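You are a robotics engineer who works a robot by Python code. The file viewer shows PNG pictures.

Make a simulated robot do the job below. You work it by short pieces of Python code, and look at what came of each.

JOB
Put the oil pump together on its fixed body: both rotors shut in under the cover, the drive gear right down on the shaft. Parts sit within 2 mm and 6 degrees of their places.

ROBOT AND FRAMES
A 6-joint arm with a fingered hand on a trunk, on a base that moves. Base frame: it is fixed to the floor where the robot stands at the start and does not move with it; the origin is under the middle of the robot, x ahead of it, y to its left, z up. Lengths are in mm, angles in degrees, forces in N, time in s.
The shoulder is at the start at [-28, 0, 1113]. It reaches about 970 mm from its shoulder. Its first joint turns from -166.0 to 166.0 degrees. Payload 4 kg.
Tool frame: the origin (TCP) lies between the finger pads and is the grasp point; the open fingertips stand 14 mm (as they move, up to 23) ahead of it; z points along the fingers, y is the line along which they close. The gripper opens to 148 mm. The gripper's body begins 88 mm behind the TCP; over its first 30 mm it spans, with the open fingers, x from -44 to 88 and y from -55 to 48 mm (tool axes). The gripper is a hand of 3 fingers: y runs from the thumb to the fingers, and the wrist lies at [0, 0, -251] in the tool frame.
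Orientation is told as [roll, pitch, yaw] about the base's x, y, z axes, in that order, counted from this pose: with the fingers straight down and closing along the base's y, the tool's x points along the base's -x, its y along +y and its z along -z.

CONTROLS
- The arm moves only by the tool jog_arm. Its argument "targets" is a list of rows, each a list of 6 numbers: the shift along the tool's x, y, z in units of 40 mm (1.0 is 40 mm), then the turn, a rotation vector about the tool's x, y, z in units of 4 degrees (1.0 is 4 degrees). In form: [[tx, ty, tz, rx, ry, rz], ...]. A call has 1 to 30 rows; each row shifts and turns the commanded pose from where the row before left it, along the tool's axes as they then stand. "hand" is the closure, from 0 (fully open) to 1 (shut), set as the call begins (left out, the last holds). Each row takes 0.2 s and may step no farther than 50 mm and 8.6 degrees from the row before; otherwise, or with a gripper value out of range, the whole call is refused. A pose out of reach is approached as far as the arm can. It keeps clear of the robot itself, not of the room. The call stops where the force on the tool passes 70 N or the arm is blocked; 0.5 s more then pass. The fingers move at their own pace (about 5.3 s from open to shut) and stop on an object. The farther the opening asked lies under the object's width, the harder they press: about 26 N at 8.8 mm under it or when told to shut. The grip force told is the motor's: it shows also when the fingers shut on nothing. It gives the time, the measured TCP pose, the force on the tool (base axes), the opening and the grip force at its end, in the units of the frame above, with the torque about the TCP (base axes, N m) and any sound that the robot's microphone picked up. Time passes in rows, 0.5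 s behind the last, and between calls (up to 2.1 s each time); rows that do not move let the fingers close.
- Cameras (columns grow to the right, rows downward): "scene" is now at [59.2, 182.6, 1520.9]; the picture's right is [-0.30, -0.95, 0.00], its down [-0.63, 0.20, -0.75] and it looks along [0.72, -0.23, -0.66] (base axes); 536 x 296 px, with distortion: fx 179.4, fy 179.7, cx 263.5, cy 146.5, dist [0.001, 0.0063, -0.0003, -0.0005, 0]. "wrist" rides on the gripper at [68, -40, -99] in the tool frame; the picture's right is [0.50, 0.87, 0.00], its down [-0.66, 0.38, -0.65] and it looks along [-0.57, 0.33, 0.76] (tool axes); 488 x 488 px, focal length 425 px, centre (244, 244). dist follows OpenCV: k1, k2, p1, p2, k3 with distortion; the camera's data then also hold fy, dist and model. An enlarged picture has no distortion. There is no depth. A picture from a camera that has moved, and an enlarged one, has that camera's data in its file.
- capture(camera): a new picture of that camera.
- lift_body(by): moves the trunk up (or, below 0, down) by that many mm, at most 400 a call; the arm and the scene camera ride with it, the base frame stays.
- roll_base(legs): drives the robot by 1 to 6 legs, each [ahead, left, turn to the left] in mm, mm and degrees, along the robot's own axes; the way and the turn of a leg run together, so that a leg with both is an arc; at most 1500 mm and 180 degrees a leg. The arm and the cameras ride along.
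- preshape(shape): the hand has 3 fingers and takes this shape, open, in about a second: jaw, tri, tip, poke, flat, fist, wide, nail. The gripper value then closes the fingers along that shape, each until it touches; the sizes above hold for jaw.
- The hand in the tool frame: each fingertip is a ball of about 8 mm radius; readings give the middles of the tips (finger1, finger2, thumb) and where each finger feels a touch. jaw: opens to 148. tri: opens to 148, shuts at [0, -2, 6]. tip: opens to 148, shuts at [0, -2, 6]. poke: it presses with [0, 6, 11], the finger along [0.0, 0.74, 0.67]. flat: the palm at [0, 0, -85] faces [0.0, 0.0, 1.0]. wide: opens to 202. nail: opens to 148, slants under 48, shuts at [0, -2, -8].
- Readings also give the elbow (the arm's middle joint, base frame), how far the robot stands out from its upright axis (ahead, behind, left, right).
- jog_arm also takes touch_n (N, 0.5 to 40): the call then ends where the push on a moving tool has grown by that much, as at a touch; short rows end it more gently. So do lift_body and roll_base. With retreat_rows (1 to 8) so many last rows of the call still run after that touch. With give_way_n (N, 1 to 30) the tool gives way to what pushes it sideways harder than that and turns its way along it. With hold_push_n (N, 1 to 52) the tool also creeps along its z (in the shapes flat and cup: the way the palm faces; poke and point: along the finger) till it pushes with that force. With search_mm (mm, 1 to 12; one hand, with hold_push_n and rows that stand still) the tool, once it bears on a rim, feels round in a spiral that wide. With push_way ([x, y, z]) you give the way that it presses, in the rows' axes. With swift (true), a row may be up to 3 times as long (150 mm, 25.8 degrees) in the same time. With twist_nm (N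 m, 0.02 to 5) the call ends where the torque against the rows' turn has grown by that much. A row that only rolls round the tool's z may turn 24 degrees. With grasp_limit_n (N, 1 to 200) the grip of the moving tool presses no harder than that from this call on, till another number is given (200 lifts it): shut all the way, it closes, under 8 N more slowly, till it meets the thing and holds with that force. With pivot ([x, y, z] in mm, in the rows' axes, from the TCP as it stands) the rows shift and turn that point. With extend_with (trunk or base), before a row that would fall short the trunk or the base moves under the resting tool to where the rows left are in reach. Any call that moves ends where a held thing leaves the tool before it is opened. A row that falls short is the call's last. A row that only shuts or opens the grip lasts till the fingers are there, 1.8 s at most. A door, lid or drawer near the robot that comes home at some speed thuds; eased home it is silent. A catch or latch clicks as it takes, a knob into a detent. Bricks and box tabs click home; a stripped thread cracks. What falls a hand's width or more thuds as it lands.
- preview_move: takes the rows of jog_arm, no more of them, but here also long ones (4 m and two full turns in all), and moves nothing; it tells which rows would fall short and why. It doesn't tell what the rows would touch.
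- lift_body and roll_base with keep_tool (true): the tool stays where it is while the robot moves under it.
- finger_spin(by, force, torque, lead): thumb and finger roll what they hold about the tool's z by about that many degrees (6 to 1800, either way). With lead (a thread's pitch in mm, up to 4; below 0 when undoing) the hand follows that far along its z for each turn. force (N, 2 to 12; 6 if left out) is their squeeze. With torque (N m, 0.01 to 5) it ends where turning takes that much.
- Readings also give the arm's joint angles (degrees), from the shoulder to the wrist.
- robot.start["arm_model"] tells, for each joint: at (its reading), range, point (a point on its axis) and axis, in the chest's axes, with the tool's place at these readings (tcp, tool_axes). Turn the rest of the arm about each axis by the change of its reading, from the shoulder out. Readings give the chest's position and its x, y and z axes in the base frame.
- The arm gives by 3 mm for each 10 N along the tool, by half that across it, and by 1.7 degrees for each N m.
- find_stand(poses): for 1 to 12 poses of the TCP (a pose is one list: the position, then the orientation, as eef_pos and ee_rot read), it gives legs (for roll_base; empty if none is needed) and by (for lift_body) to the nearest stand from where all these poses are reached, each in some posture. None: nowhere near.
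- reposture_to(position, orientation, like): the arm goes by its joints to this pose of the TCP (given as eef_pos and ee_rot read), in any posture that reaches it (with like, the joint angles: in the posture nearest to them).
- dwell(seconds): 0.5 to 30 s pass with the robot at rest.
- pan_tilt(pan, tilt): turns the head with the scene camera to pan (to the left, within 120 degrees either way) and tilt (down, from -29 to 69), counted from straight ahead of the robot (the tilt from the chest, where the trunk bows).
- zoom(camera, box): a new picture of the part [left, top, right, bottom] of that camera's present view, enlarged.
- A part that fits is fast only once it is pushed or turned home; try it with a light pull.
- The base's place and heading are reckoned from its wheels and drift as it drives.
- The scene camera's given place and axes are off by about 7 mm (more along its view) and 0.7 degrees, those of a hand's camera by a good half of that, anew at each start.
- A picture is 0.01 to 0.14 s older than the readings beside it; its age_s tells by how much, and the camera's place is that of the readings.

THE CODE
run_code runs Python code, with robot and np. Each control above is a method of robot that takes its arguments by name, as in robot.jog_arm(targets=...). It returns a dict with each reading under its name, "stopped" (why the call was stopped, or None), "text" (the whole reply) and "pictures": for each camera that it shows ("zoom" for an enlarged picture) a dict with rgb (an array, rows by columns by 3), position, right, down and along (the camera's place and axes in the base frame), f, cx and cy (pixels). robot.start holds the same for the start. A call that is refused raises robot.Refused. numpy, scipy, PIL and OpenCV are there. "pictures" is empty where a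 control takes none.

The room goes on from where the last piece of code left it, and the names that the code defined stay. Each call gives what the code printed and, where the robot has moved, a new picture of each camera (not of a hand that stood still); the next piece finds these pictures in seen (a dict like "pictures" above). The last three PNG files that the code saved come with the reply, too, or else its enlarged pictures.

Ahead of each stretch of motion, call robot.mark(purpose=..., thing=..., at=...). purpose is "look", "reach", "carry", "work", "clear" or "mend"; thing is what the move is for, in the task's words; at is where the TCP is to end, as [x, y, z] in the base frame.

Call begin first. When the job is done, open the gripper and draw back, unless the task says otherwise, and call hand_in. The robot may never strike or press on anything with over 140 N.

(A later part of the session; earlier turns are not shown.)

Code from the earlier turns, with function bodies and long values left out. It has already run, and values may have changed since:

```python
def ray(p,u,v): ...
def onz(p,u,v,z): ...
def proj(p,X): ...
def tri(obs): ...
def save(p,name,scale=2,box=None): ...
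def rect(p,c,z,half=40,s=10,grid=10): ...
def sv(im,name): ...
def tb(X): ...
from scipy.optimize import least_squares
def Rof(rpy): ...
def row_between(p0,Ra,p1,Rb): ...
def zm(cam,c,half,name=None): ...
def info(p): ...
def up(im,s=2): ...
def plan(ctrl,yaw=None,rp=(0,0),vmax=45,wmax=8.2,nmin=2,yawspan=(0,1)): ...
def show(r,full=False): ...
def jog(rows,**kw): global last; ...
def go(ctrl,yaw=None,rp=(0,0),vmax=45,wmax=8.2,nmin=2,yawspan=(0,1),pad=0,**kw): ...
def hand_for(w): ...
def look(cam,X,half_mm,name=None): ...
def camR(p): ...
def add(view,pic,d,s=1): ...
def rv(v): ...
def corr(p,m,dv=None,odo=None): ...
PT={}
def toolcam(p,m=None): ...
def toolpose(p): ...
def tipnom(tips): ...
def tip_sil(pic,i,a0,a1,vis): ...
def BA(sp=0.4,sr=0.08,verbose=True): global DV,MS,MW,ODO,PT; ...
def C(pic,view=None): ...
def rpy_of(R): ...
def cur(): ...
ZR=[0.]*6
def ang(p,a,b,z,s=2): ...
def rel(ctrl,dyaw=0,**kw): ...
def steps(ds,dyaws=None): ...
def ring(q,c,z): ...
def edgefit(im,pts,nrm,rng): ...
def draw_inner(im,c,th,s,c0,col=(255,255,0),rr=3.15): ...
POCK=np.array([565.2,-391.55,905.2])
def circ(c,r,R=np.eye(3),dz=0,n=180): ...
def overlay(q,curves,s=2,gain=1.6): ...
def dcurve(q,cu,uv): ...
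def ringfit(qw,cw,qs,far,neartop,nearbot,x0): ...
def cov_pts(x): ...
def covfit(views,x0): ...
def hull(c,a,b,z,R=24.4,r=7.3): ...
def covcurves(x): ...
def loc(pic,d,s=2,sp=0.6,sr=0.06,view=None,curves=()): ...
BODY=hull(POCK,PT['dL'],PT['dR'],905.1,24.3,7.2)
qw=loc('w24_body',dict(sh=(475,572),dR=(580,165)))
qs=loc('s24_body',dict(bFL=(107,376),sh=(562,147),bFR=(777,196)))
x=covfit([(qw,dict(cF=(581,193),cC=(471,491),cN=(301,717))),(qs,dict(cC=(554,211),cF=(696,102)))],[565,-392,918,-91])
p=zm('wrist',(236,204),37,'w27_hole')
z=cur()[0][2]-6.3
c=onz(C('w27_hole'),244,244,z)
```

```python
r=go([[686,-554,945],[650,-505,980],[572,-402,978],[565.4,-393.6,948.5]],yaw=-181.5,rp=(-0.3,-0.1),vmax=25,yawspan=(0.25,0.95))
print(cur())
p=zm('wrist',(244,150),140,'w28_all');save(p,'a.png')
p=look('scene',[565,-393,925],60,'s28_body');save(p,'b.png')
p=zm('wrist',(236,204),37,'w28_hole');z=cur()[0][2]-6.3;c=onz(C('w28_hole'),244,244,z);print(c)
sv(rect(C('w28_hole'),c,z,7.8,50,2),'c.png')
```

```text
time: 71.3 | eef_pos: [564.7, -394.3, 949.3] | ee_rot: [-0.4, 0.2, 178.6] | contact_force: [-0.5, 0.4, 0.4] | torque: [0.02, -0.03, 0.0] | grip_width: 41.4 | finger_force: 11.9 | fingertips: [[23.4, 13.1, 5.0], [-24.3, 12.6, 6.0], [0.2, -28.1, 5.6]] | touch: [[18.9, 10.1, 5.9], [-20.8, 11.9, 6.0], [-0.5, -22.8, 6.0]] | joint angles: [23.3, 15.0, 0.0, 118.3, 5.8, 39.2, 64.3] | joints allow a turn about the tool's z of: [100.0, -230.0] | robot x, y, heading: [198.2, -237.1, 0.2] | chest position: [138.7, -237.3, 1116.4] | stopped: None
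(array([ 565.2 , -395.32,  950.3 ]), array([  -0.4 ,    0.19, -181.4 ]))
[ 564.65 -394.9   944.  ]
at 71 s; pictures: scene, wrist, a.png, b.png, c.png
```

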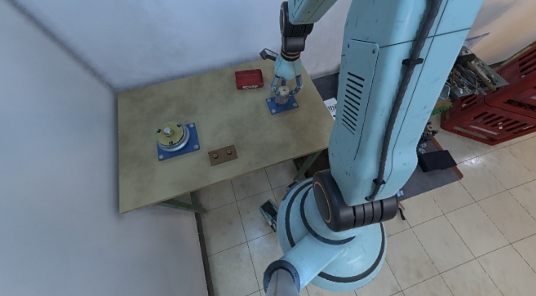

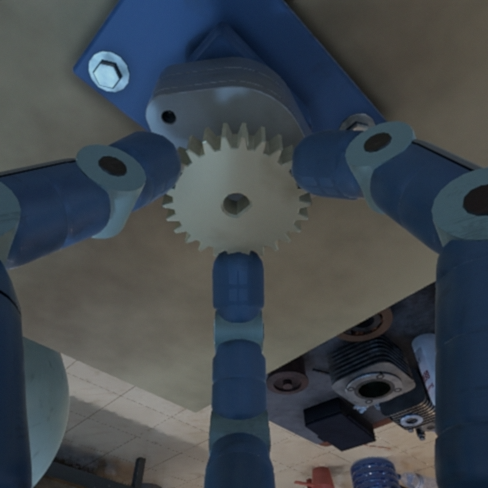

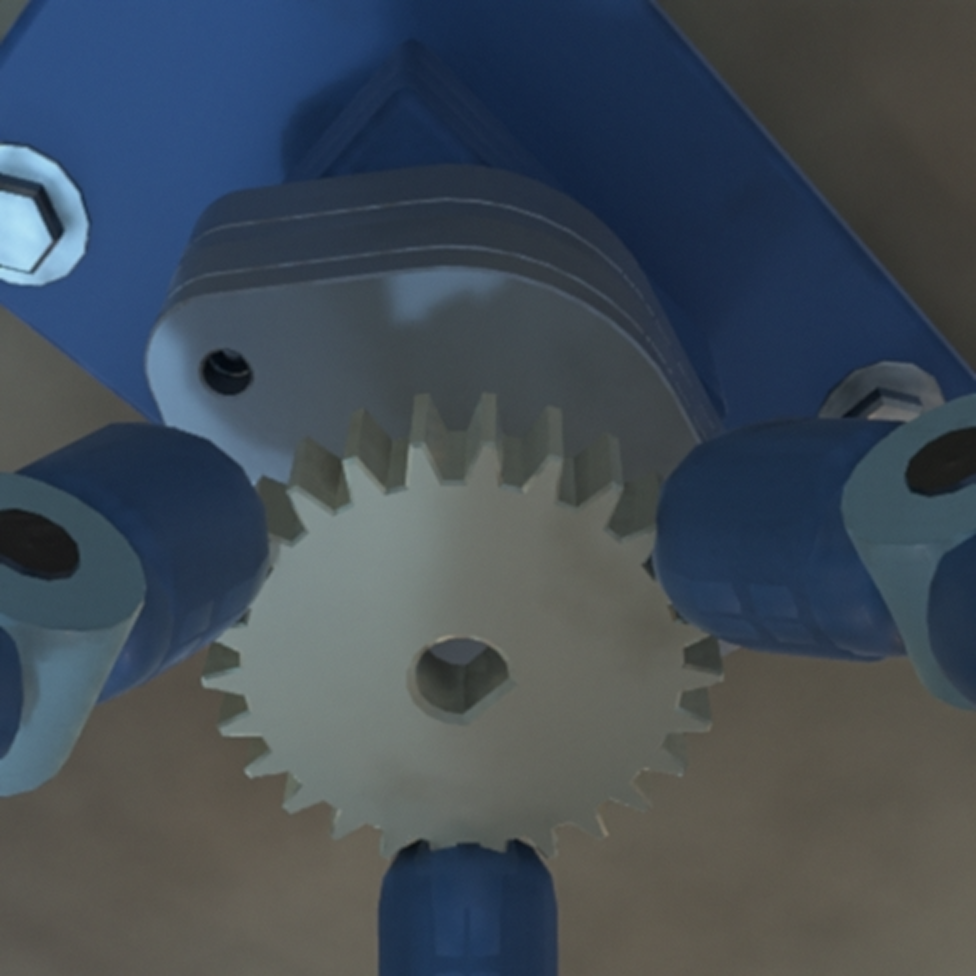

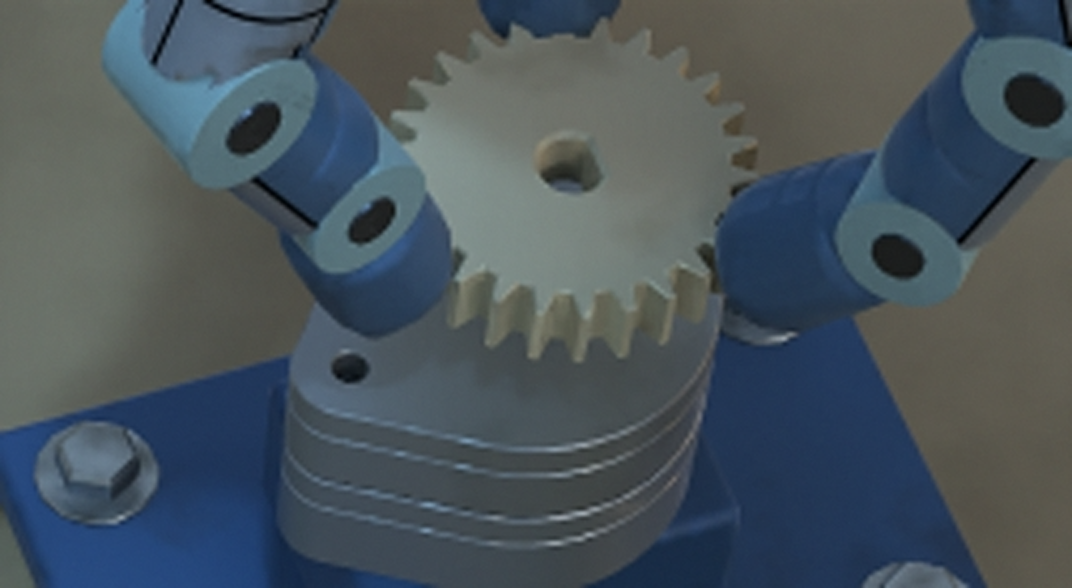

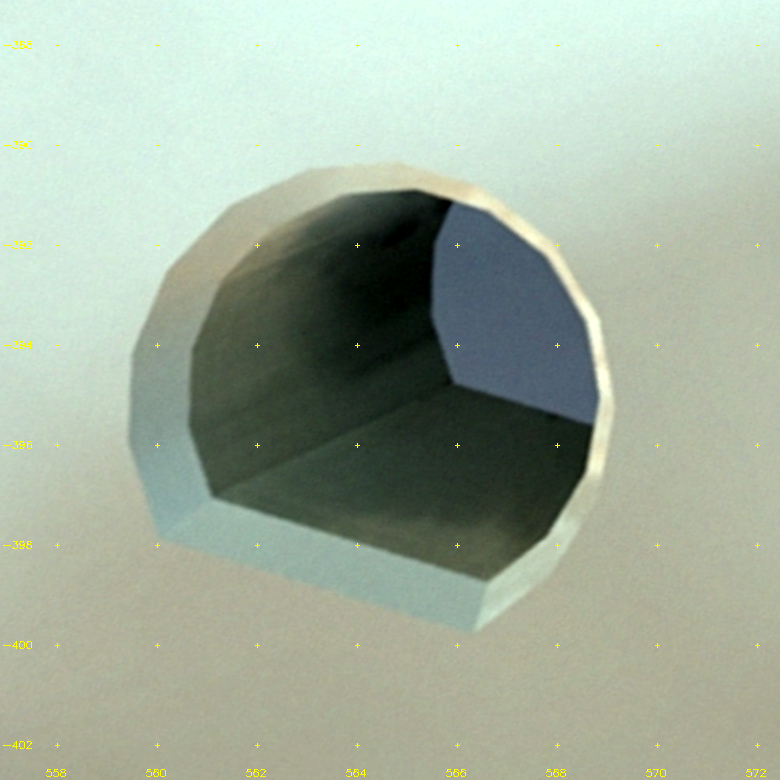

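```python
huv=proj(C('w28_hole'),[564.27,-395.25,z])
p=zm('wrist',(135,92),55,'w28_lm');save(p,'a.png')
COV=covcurves(np.r_[PT['kC'],-90.87])[0][0]
qw=loc('w28_all',dict(kN=(226,373)),curves=[(COV,[(146,365),(200,294),(330,278),(460,266),(580,302),(660,376),(695,435)])])
qs=loc('s28_body',dict(bFL=(95,452),kN=(350,366)),curves=[(BODY,[(530,521),(620,500),(400,498)])])
X,res=tri([(C('w28_hole'),*huv),(qs,569/2,160/2)]);print(X,res,PT['sh']-X)
print(tri([(qw,226/2,373/2),(qs,350/2,366/2)]),PT['kN'],PT['dL'])
cv=[(COV,(255,0,0)),(BODY,(255,0,0)),(circ(PT['sh'],3),(255,0,0)),(circ(X,4.85),(255,255,0)),(circ(X,23,dz=-.3),(255,255,0))]
sv(overlay(qw,cv,2,1.3),'b.png');sv(overlay(qs,cv,3,1.3),'c.png')
```

```text
w28_all dv [-0.06  1.09  0.05  0.03  0.   -0.01] max px 0.7446179846222664
s28_body dv [ 0.08  0.05 -0.13  0.    0.    0.01] max px 0.7242353323520092
[ 563.77 -394.04  943.1 ] [np.float64(0.34523945529303024), np.float64(0.3452394552930197)] [  0.83   0.52 -12.48]
(array([ 568.67, -366.56,  918.66]), [np.float64(0.03209016113508717), np.float64(0.03209016113493095)]) [ 568.6  -366.44  918.52] [ 568.13 -366.46  911.37]
at 71 s; pictures: a.png, b.png, c.png
```

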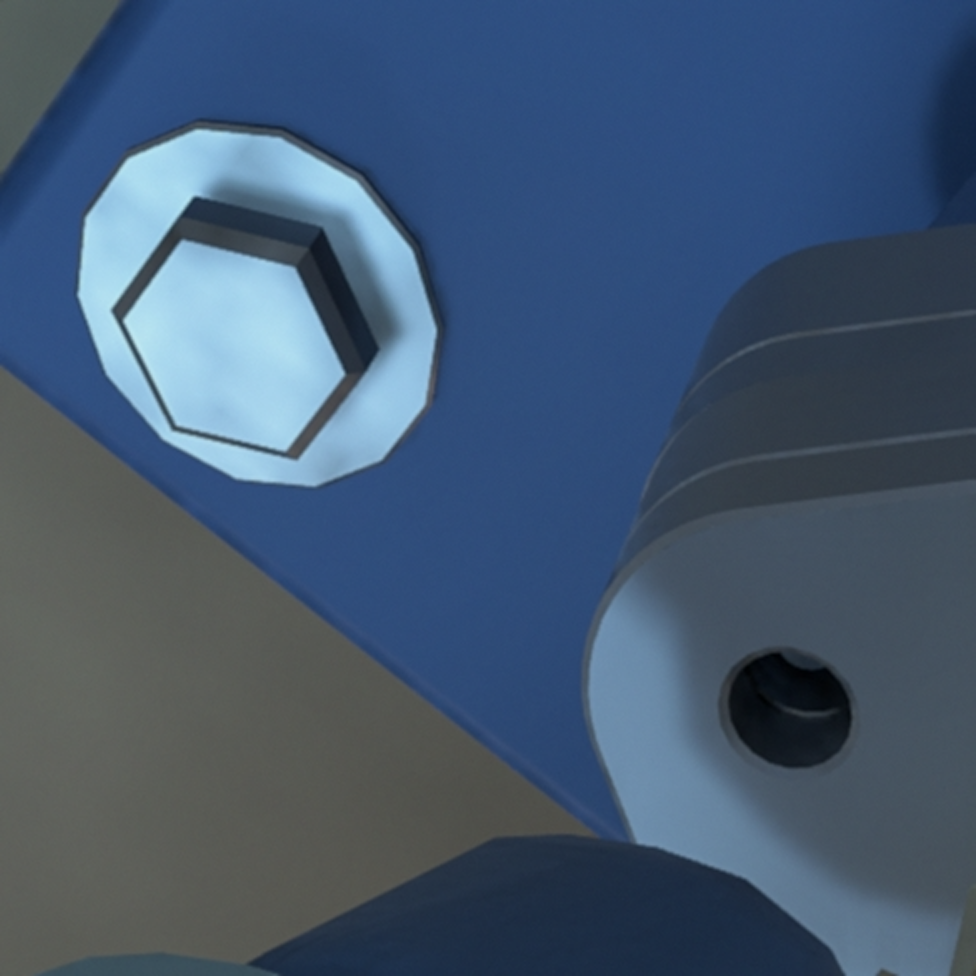

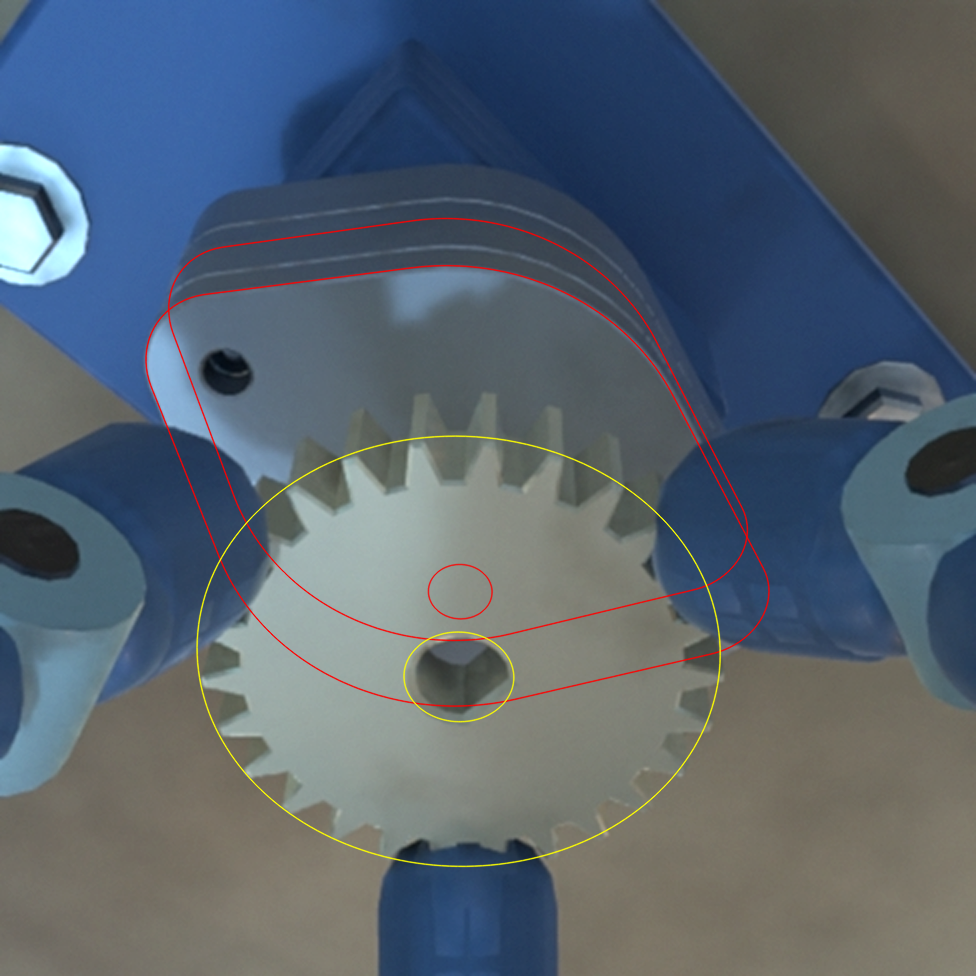

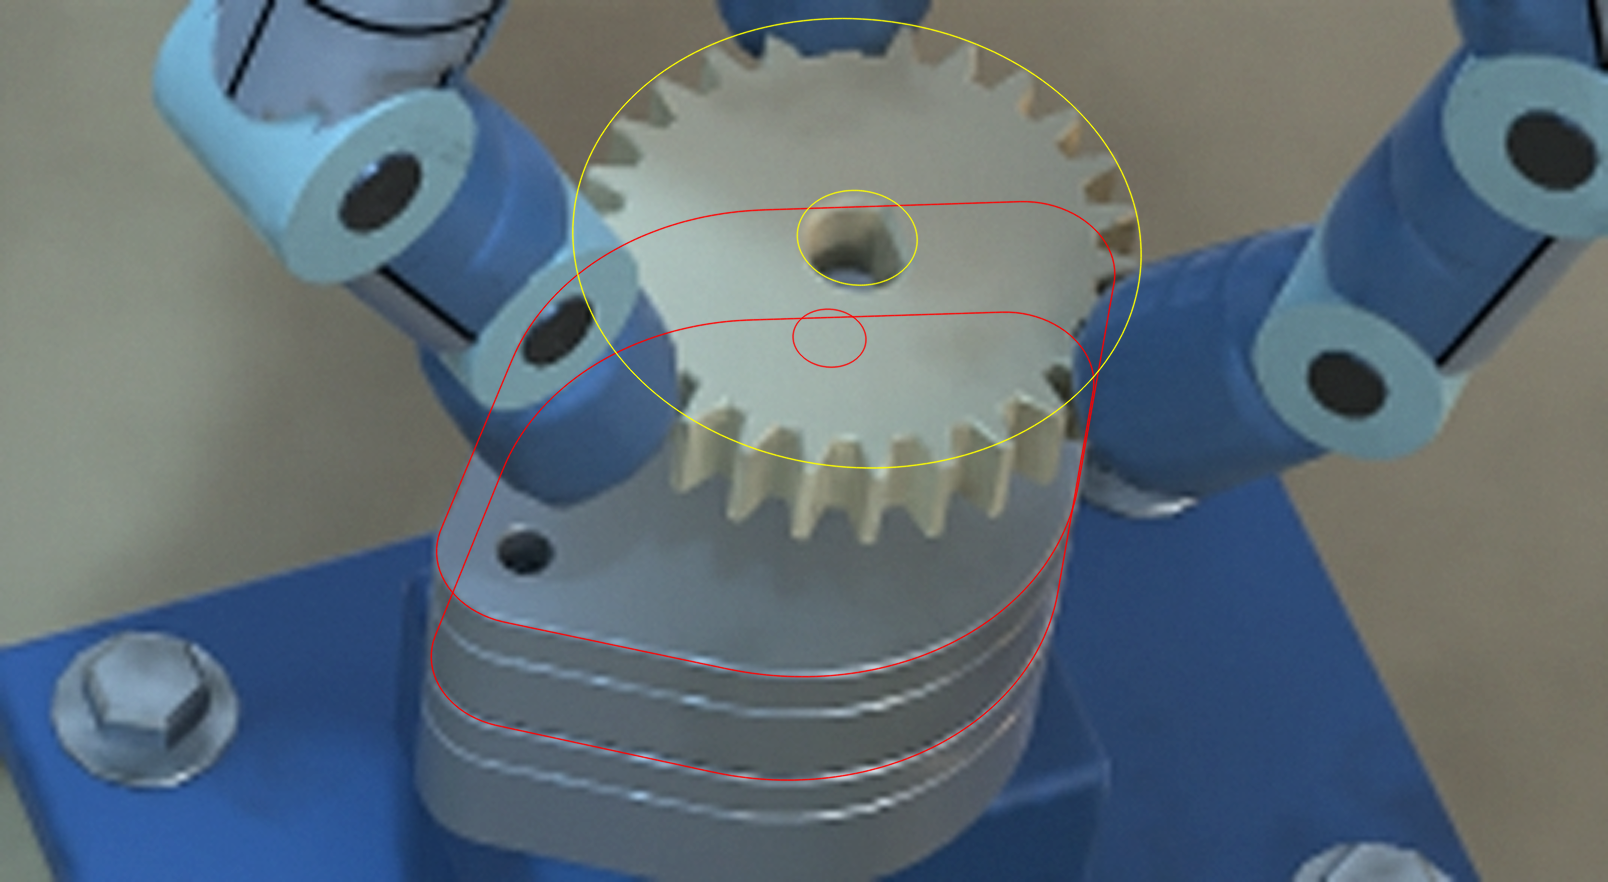

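```python
r=jog(steps([[0.45,0.35,-1],[0.15,0.15,-1.5]]+[[0,0,-1]]*6+[[0,0,-1.5]]*4+[[0,0,-1]]*5,[[-0.2,0.2,1.4]]),touch_n=5)
print(cur())
p=zm('wrist',(244,170),140,'w29_all');save(p,'a.png')
p=look('scene',[565,-393,918],60,'s29_body');save(p,'b.png')
```

```text
time: 73.3 | eef_pos: [566.6, -393.5, 943.5] | ee_rot: [0.1, 0.0, 179.6] | contact_force: [-1.2, -1.1, 2.2] | torque: [-0.03, 0.03, -0.02] | grip_width: 41.8 | finger_force: 11.8 | fingertips: [[23.4, 13.1, 5.0], [-24.3, 13.8, 6.4], [0.2, -28.1, 5.6]] | touch: [[19.1, 10.1, 6.2], [-20.5, 12.4, 6.0], [0.2, -21.6, 6.2]] | joint angles: [22.7, 15.7, 0.0, 118.2, 4.9, 38.7, 64.6] | joints allow a turn about the tool's z of: [110.0, -230.0] | robot x, y, heading: [198.2, -237.1, 0.2] | chest position: [138.4, -237.4, 1116.3] | stopped in row 8: the force on the tool changed by as much as was asked; the commanded pose now lies on the row's line, as far along as the tool got | stopped: stopped in row 8: the force on the tool changed by as much as was asked; the commanded pose now lies on the row's line, as far along as the tool got
(array([ 566.04, -392.86,  943.71]), array([   0.03,   -0.16, -180.42]))
at 73 s; pictures: scene, wrist, a.png, b.png
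```

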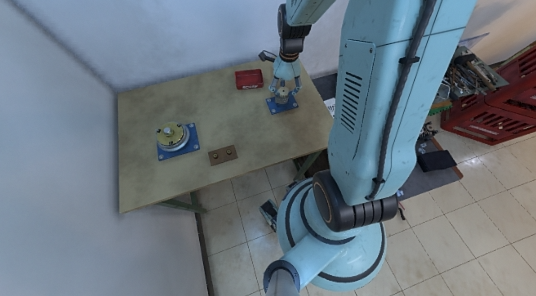

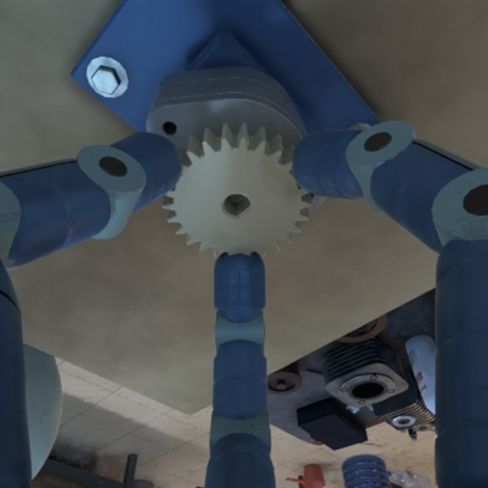

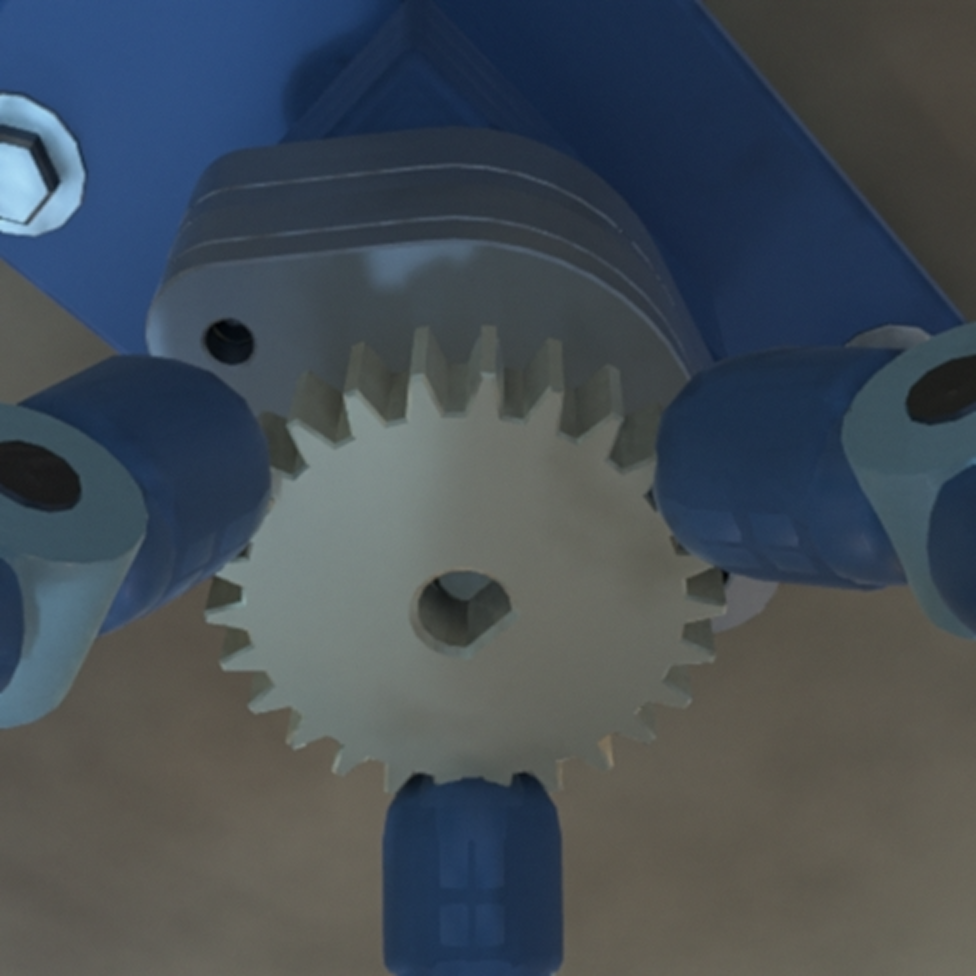

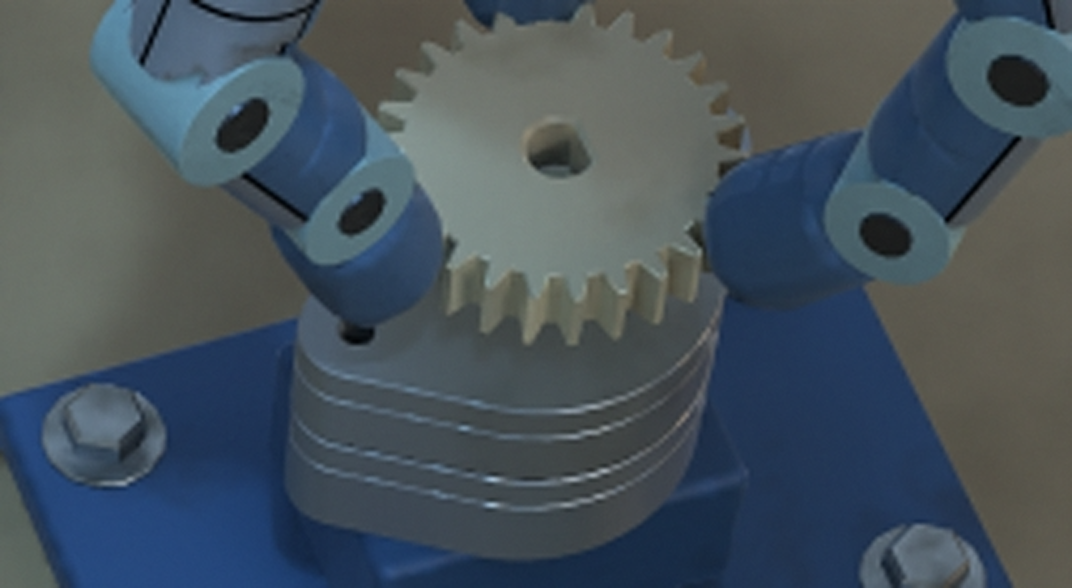

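```python
qw=loc('w29_all',dict(kN=(229,343)),curves=[(COV,[(146,335),(205,263),(340,249),(470,238),(590,279),(670,353)])])
qs=loc('s29_body',dict(bFL=(102,414),kN=(357,329)),curves=[(BODY,[(537,483),(627,462),(407,460)])])
p=zm('wrist',(236,204),25,'w29_hole');save(p,'a.png')
X,res=tri([(qw,463/2,613/2),(qs,557/2,146/2)]);print(X,res,PT['sh']-X)
sv(np.hstack([rect(C('w29_hole'),PT['sh'],X[2],7.8,50,2),rect(C('w29_hole'),PT['sh'],930.6,7.8,50,2)]),'b.png')
```

```text
w29_all dv [0.55 0.13 1.32 0.01 0.   0.03] max px 1.5159911064138498
s29_body dv [ 0.09  0.04 -0.1  -0.    0.01  0.01] max px 0.41437955049382824
[ 565.25 -392.86  938.16] [np.float64(0.25523732663801635), np.float64(0.25523732663809245)] [-0.66 -0.66 -7.53]
at 73 s; pictures: a.png, b.png
```

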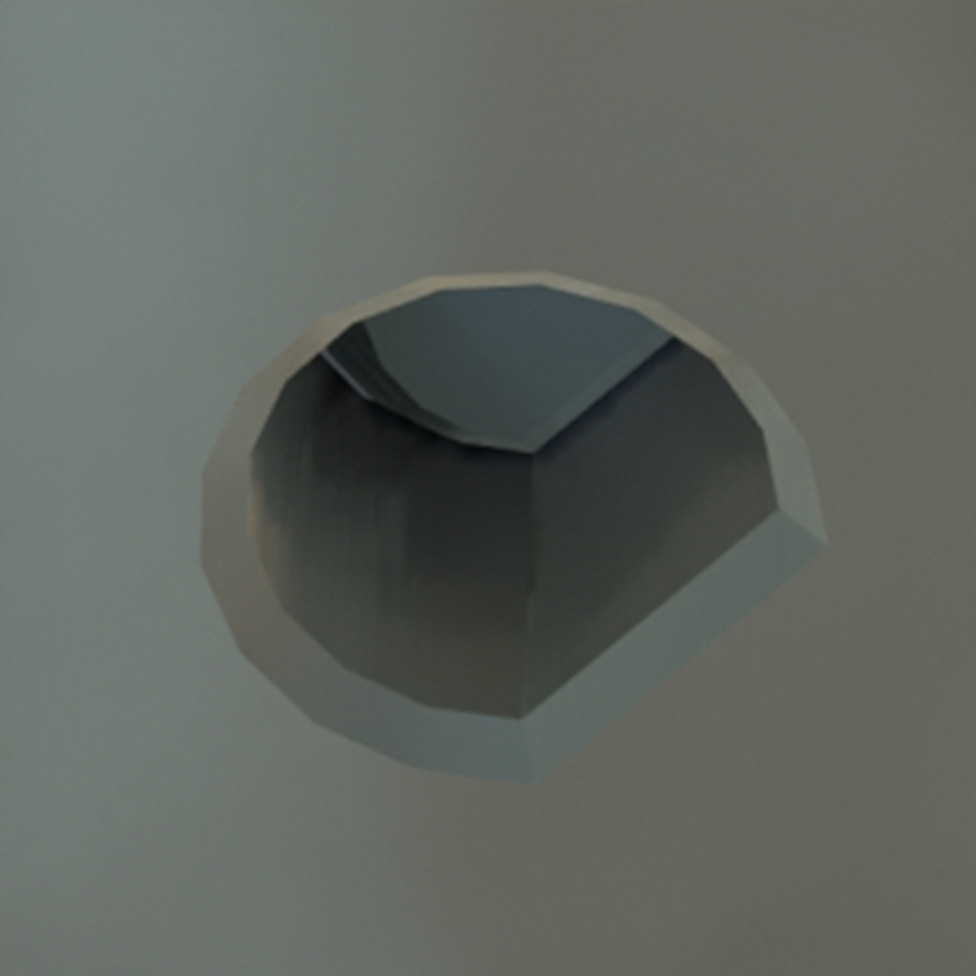

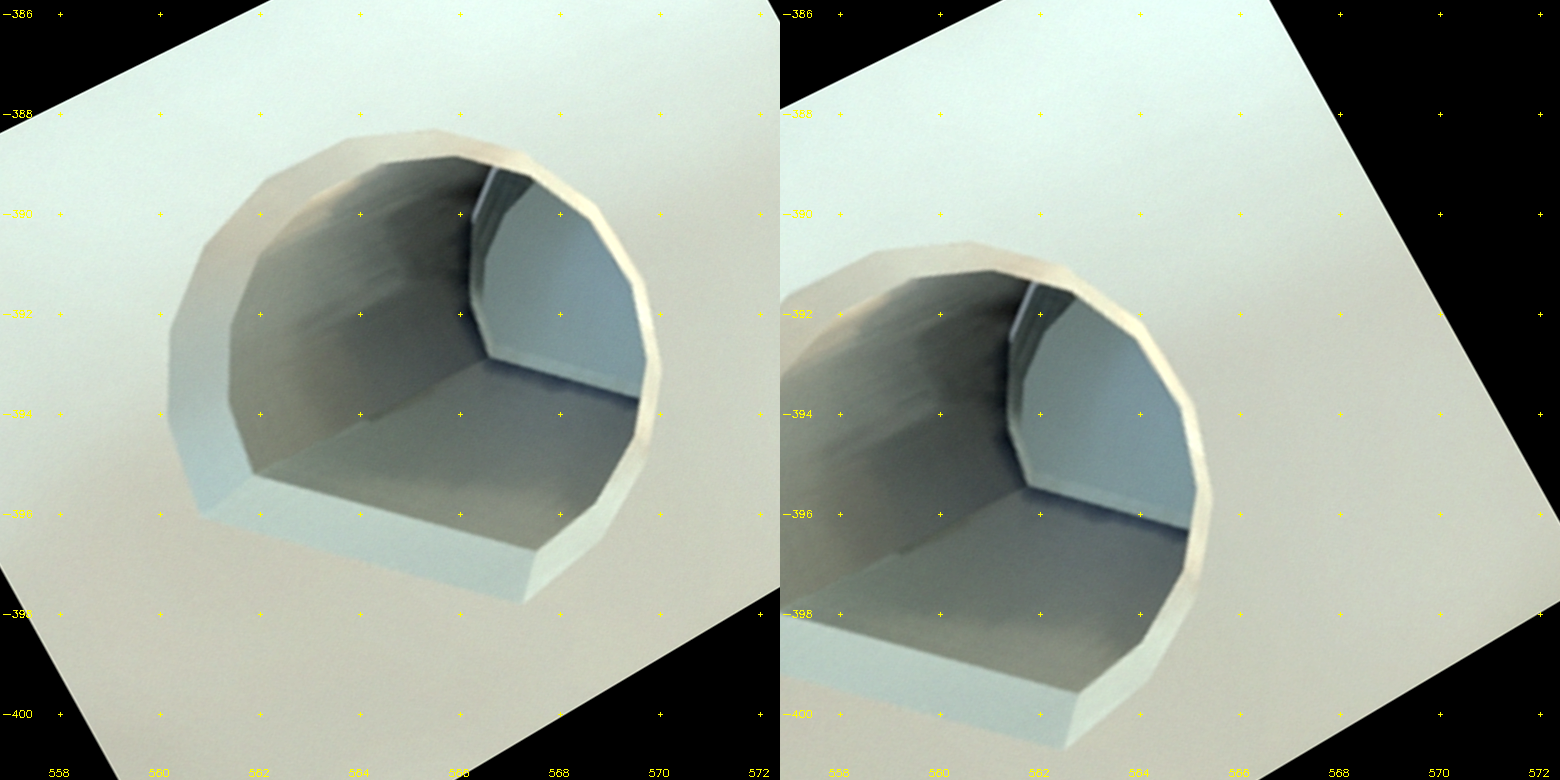

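```python
r=jog(steps([[-0.5,-0.6,-0.1],[-0.2,-0.2,-0.5]]+[[0,0,-1]]*3+[[0,0,-1.5]]*4+[[0,0,-1]]*5),touch_n=7)
print(cur())
p=zm('wrist',(244,170),140,'w30_all');save(p,'a.png')
p=look('scene',[565,-393,918],60,'s30_body');save(p,'b.png')
```

```text
time: 76.5 | eef_pos: [565.8, -393.8, 933.0] | ee_rot: [0.0, 0.0, 179.6] | contact_force: [-0.1, -0.3, 1.7] | torque: [0.0, 0.0, -0.01] | grip_width: 41.8 | finger_force: 12.0 | fingertips: [[22.7, 13.2, 6.4], [-24.3, 13.8, 6.4], [0.2, -28.1, 5.6]] | touch: [[18.9, 9.7, 6.6], [-19.3, 11.9, 6.0], [-0.9, -22.0, 4.8]] | joint angles: [22.8, 16.9, 0.0, 118.6, 5.2, 37.1, 64.2] | joints allow a turn about the tool's z of: [110.0, -230.0] | robot x, y, heading: [198.2, -237.1, 0.2] | chest position: [138.5, -237.2, 1116.3] | stopped in row 13: the force on the tool changed by as much as was asked; the commanded pose now lies on the row's line, as far along as the tool got | stopped: stopped in row 13: the force on the tool changed by as much as was asked; the commanded pose now lies on the row's line, as far along as the tool got
(array([ 565.59, -393.66,  933.47]), array([  -0.04,   -0.08, -180.39]))
at 76 s; pictures: scene, wrist, a.png, b.png
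```

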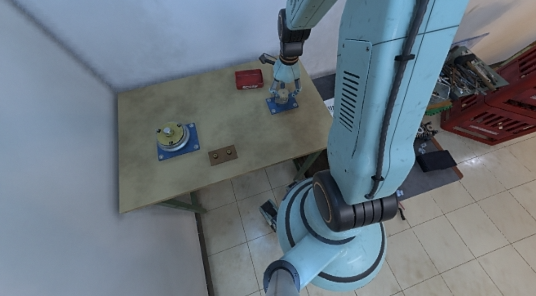

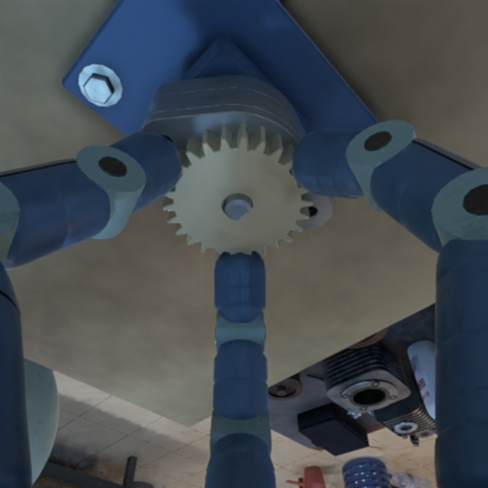

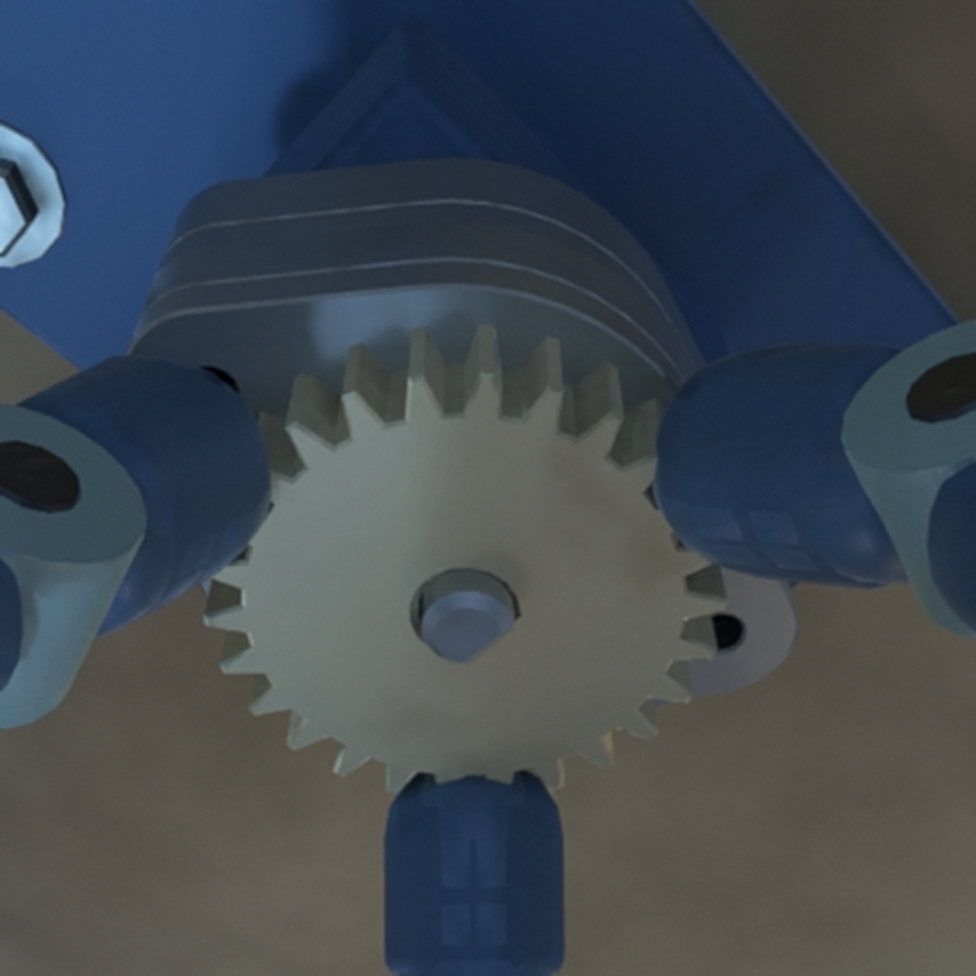

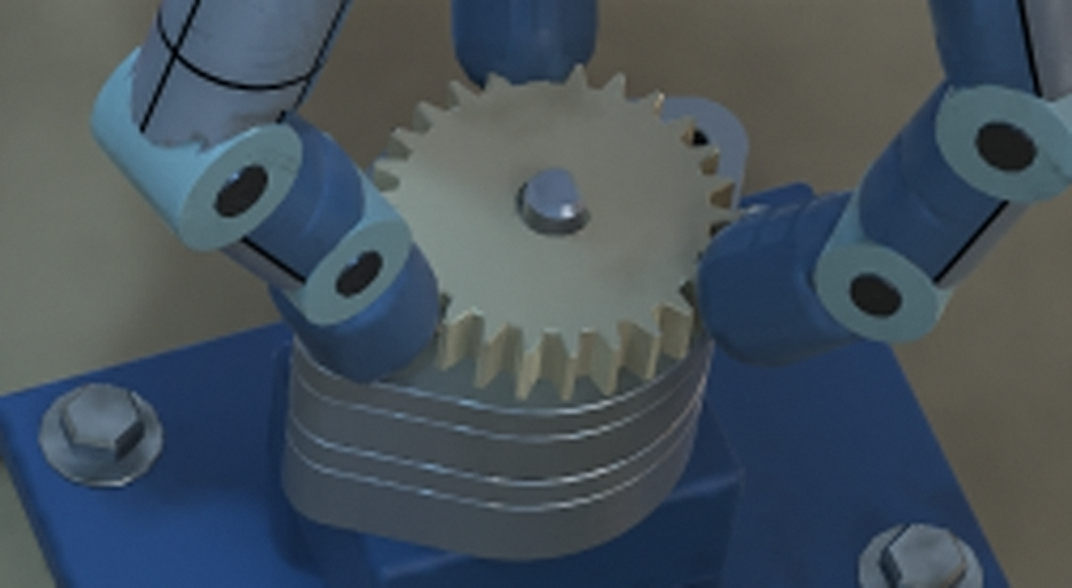

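```python
qw=loc('w30_all',dict(sh=(466,633),kF=(723,633)),curves=[(COV,[(200,311),(330,297),(460,285),(580,317),(660,377)])])
qs=loc('s30_body',dict(bFL=(100,414),sh=(555,185)),curves=[(BODY,[(537,483),(627,462),(407,460)])])
X,res=tri([(qw,464/2,611/2),(qs,553/2,203/2)]);print('gear top',X,res)
# the cover's own thickness, from pictures of it on the table
top=covcurves(np.r_[PT['cC'],0])[0][0]
for pic,pts in (('w4_cover',[(200,214),(450,181),(700,181),(850,184)]),('w3_cover',[(260,87),(500,115),(800,155)])):
    q=C(pic);near=top[(top[:,:2]-PT['cC'][:2])@(q['position'][:2]-PT['cC'][:2])>-2000]
    o=least_squares(lambda t:dcurve(q,top-[0,0,t[0]-.3],np.array(pts)/2),[12.5]);print(pic,'cover thickness',o.x,o.fun)
print('cover top over body face',PT['kC'][2]-POCK[2])
```

```text
w30_all dv [ 0.47  0.72  0.9   0.01  0.   -0.03] max px 2.000370383276735
s30_body dv [-0.01 -0.06 -0.14  0.01 -0.   -0.  ] max px 1.1665193019374773
gear top [ 564.8  -393.36  927.54] [np.float64(0.1330606893697603), np.float64(0.13306068936960858)]
w4_cover cover thickness [13.17] [ 1.72 -0.58 -0.36 -0.49]
w3_cover cover thickness [13.09] [ 0.11 -0.44  0.33]
cover top over body face 13.322702756515469
at 76 s; pictures: none, as the robot has not moved
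```

```python
robot.mark(purpose='work',thing='drive gear',at=[565.6,-393.7,932.5])
r=jog([ZR]*4,hold_push_n=9)
robot.mark(purpose='clear',thing='drive gear',at=[565.6,-393.7,968])
r=jog(steps([[0,0,1.0],[0,0,1.5],[0,0,3],[0,0,7],[0,0,11],[0,0,10],[0,0,5]]),hand=hand_for(90))
print(cur())
p=look('wrist',[565,-393,918],42,'w31_body');save(p,'a.png')
p=look('scene',[565,-393,912],50,'s31_body');save(p,'b.png')
```

```text
time: 77.4 | eef_pos: [565.9, -393.9, 932.6] | ee_rot: [0.0, 0.1, 179.6] | contact_force: [0.2, 0.1, 8.4] | mean force: [0.3, -0.36, 6.09] | torque: [0.04, 0.02, 0.01] | grip_width: 41.8 | finger_force: 12.1 | fingertips: [[23.6, 14.0, 5.2], [-23.4, 13.6, 5.9], [0.2, -28.1, 5.6]] | touch: [[18.6, 11.0, 4.8], [-19.5, 11.0, 6.0], [-0.9, -24.5, 5.8]] | joint angles: [22.8, 17.0, 0.0, 118.6, 5.3, 37.0, 64.0] | joints allow a turn about the tool's z of: [110.0, -230.0] | robot x, y, heading: [198.2, -237.1, 0.2] | chest position: [138.2, -237.1, 1116.4] | stopped: None
time: 79.3 | eef_pos: [565.3, -392.8, 967.3] | ee_rot: [0.0, 0.0, 179.6] | contact_force: [-0.1, 0.4, 0.3] | torque: [0.01, 0.0, 0.01] | grip_width: 90.3 | finger_force: 0.0 | fingertips: [[45.7, 26.6, 6.2], [-46.7, 26.4, 6.2], [-0.2, -53.6, 5.7]] | joint angles: [22.9, 12.9, 0.0, 117.4, 4.7, 42.3, 64.7] | joints allow a turn about the tool's z of: [100.0, -230.0] | robot x, y, heading: [198.2, -237.1, 0.2] | chest position: [138.6, -237.2, 1116.4] | stopped: None
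(array([ 564.19, -392.19,  968.45]), array([  -0.06,   -0.24, -180.43]))
at 79 s; pictures: scene, wrist, a.png, b.png
```

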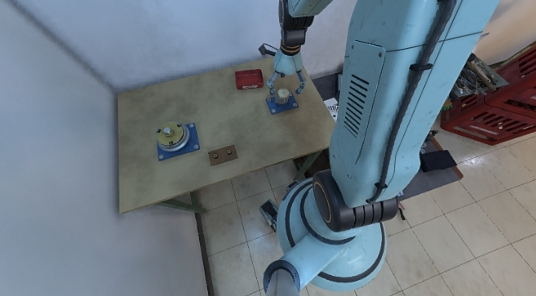

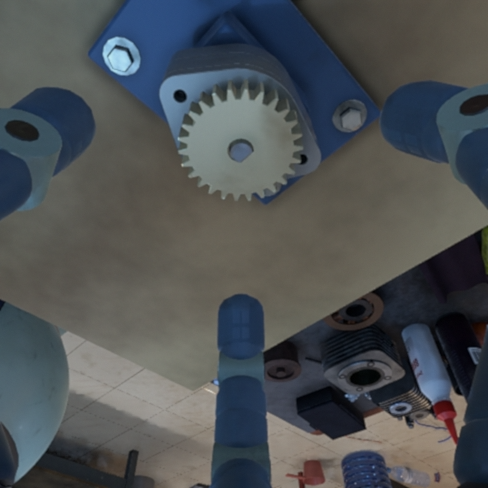

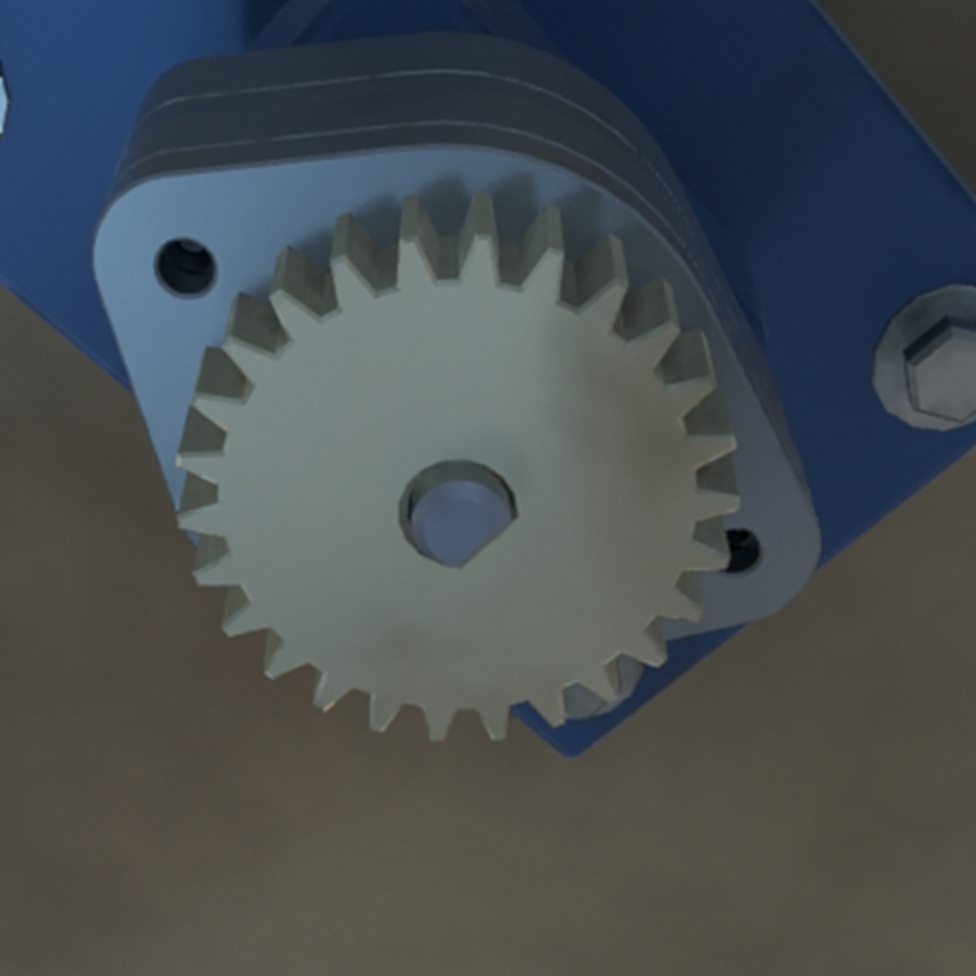

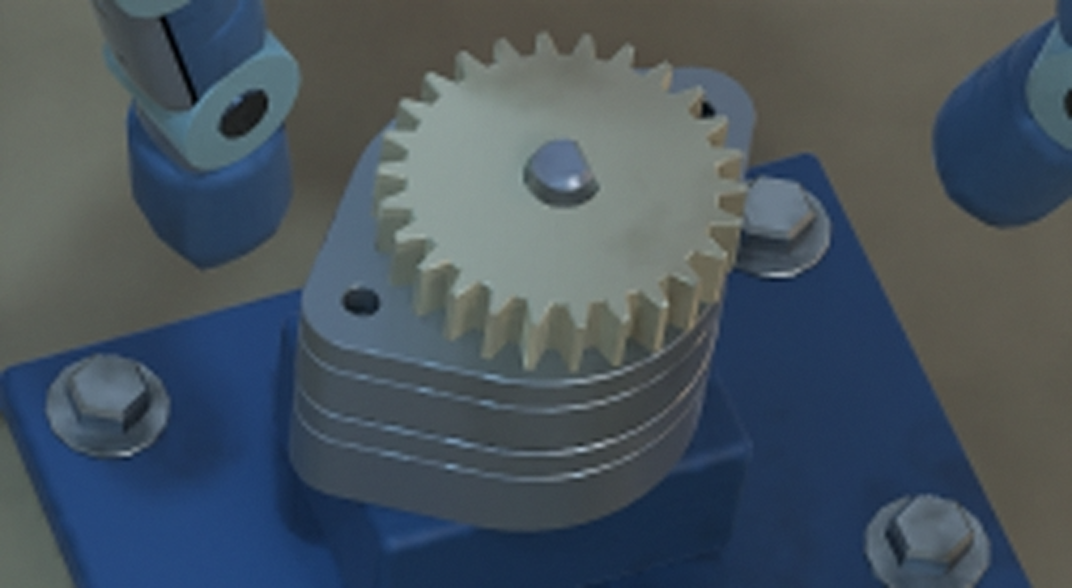

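```python
qw=loc('w31_body',dict(sh=(461,528),kN=(185,268),kF=(735,551)))
qs=loc('s31_body',dict(bFL=(107,385),sh=(562,156),kN=(361,298)))
X,res=tri([(qw,458/2,511/2),(qs,561/2,176/2)]);print('gear top',X,res)
zs=[]
for q,pts in ((qw,[(481,193),(414,195),(551,208),(346,214),(615,238)]),(qs,[(530,369),(573,371),(617,364),(489,358)])):
    o=least_squares(lambda z:[np.linalg.norm((onz(q,u/2,v/2,z[0])-X)[:2])-23.0 for u,v in pts],[918.5]);zs.append(o.x[0]);print('gear underside z',o.x,o.fun)
print('cover top',PT['kC'][2])
if max(zs)-PT['kC'][2]<1.0:
    robot.mark(purpose='clear',thing='oil pump',at=[500,-420,1070])
    r=go([[560,-395,1020],[500,-420,1070]],hand=0.0,vmax=28)
    p=zm('scene',(235,120),125);save(p,'a.png')
    p=look('scene',[565,-393,912],50,'s32_body');save(p,'b.png')
```

```text
w31_body dv [ 1.13 -0.06  0.36 -0.02 -0.03 -0.01] max px 0.9622464836831738
s31_body dv [-0.16  0.08 -0.07  0.02 -0.01 -0.02] max px 0.78414285967267
gear top [ 564.4  -393.48  927.32] [np.float64(0.029541241209758123), np.float64(0.02954124120962328)]
gear underside z [919.4] [ 0.01  0.02 -0.04 -0.02  0.03]
gear underside z [918.69] [ 0.07  0.06 -0.02 -0.11]
cover top 918.5227027565155
time: 81.1 | eef_pos: [500.6, -421.4, 1069.4] | ee_rot: [0.0, 0.0, 179.6] | contact_force: [-0.1, 0.0, 0.0] | torque: [-0.01, -0.03, 0.02] | grip_width: 147.8 | finger_force: 0.0 | fingertips: [[71.2, 41.1, 6.1], [-70.7, 40.6, 5.6], [-0.4, -82.4, 5.8]] | joint angles: [32.2, -1.6, 0.0, 118.6, 5.2, 56.3, 56.1] | joints allow a turn about the tool's z of: [110.0, -220.0] | robot x, y, heading: [198.2, -237.1, 0.2] | chest position: [138.7, -237.2, 1116.4] | stopped: None
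at 81 s; pictures: scene, wrist, a.png, b.png
```

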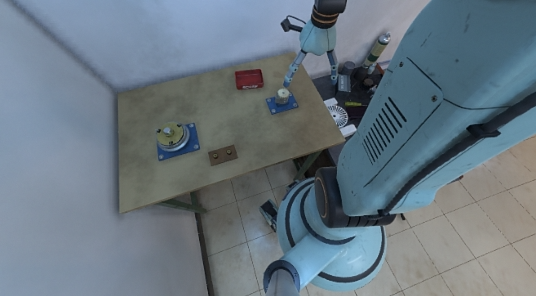

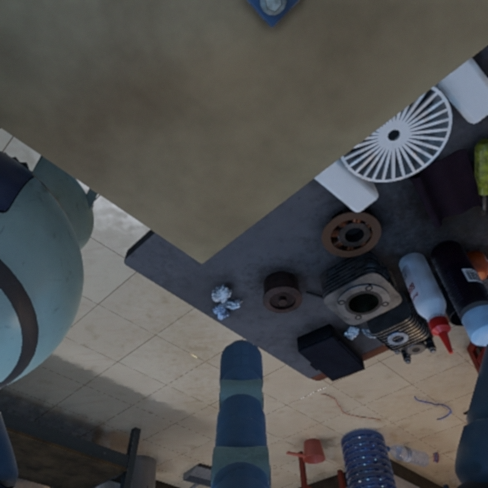

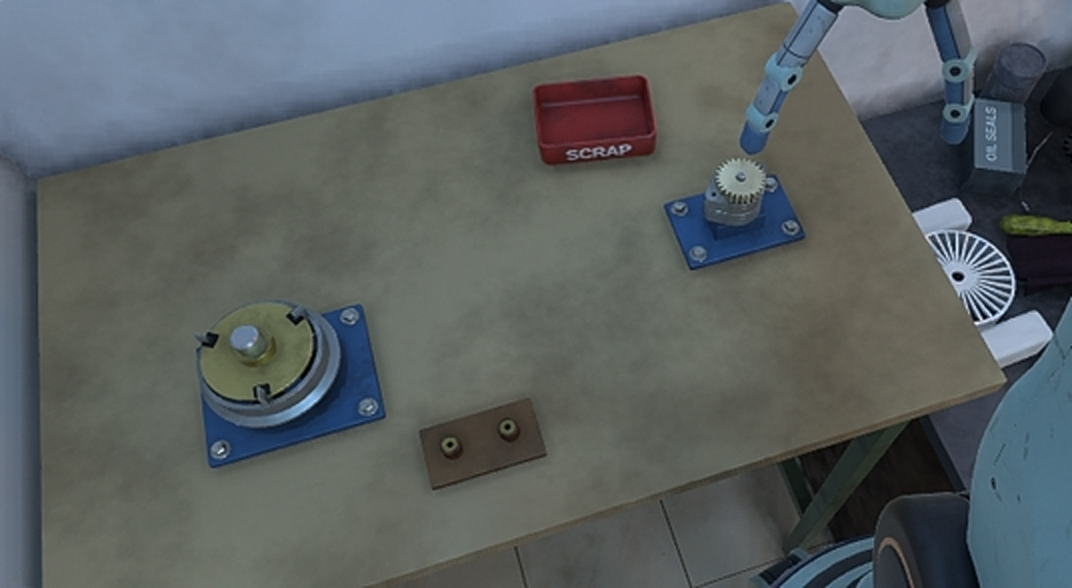

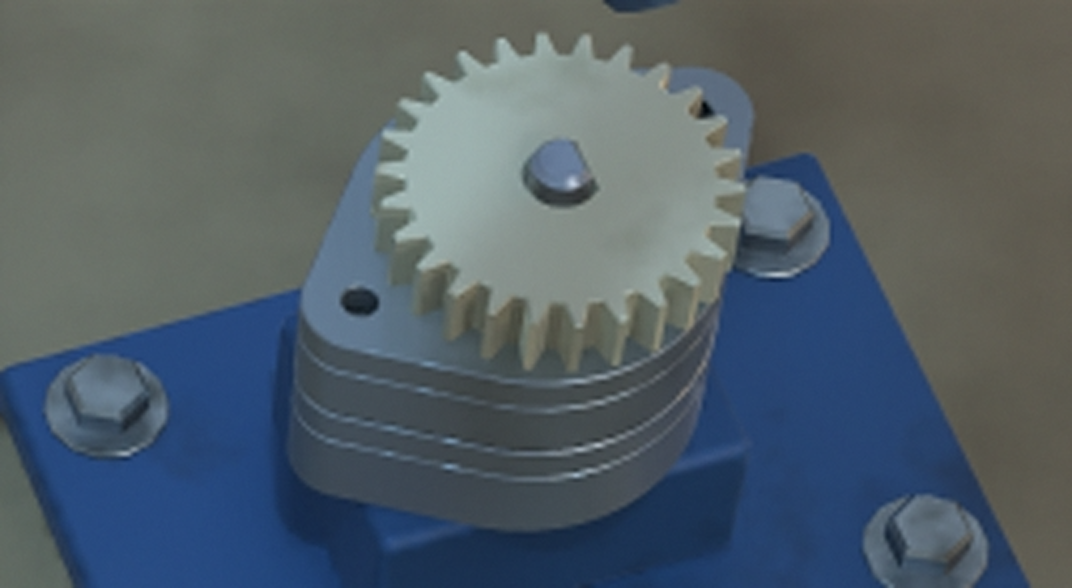

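Request:
hand_in()

```text
Handed in.
```

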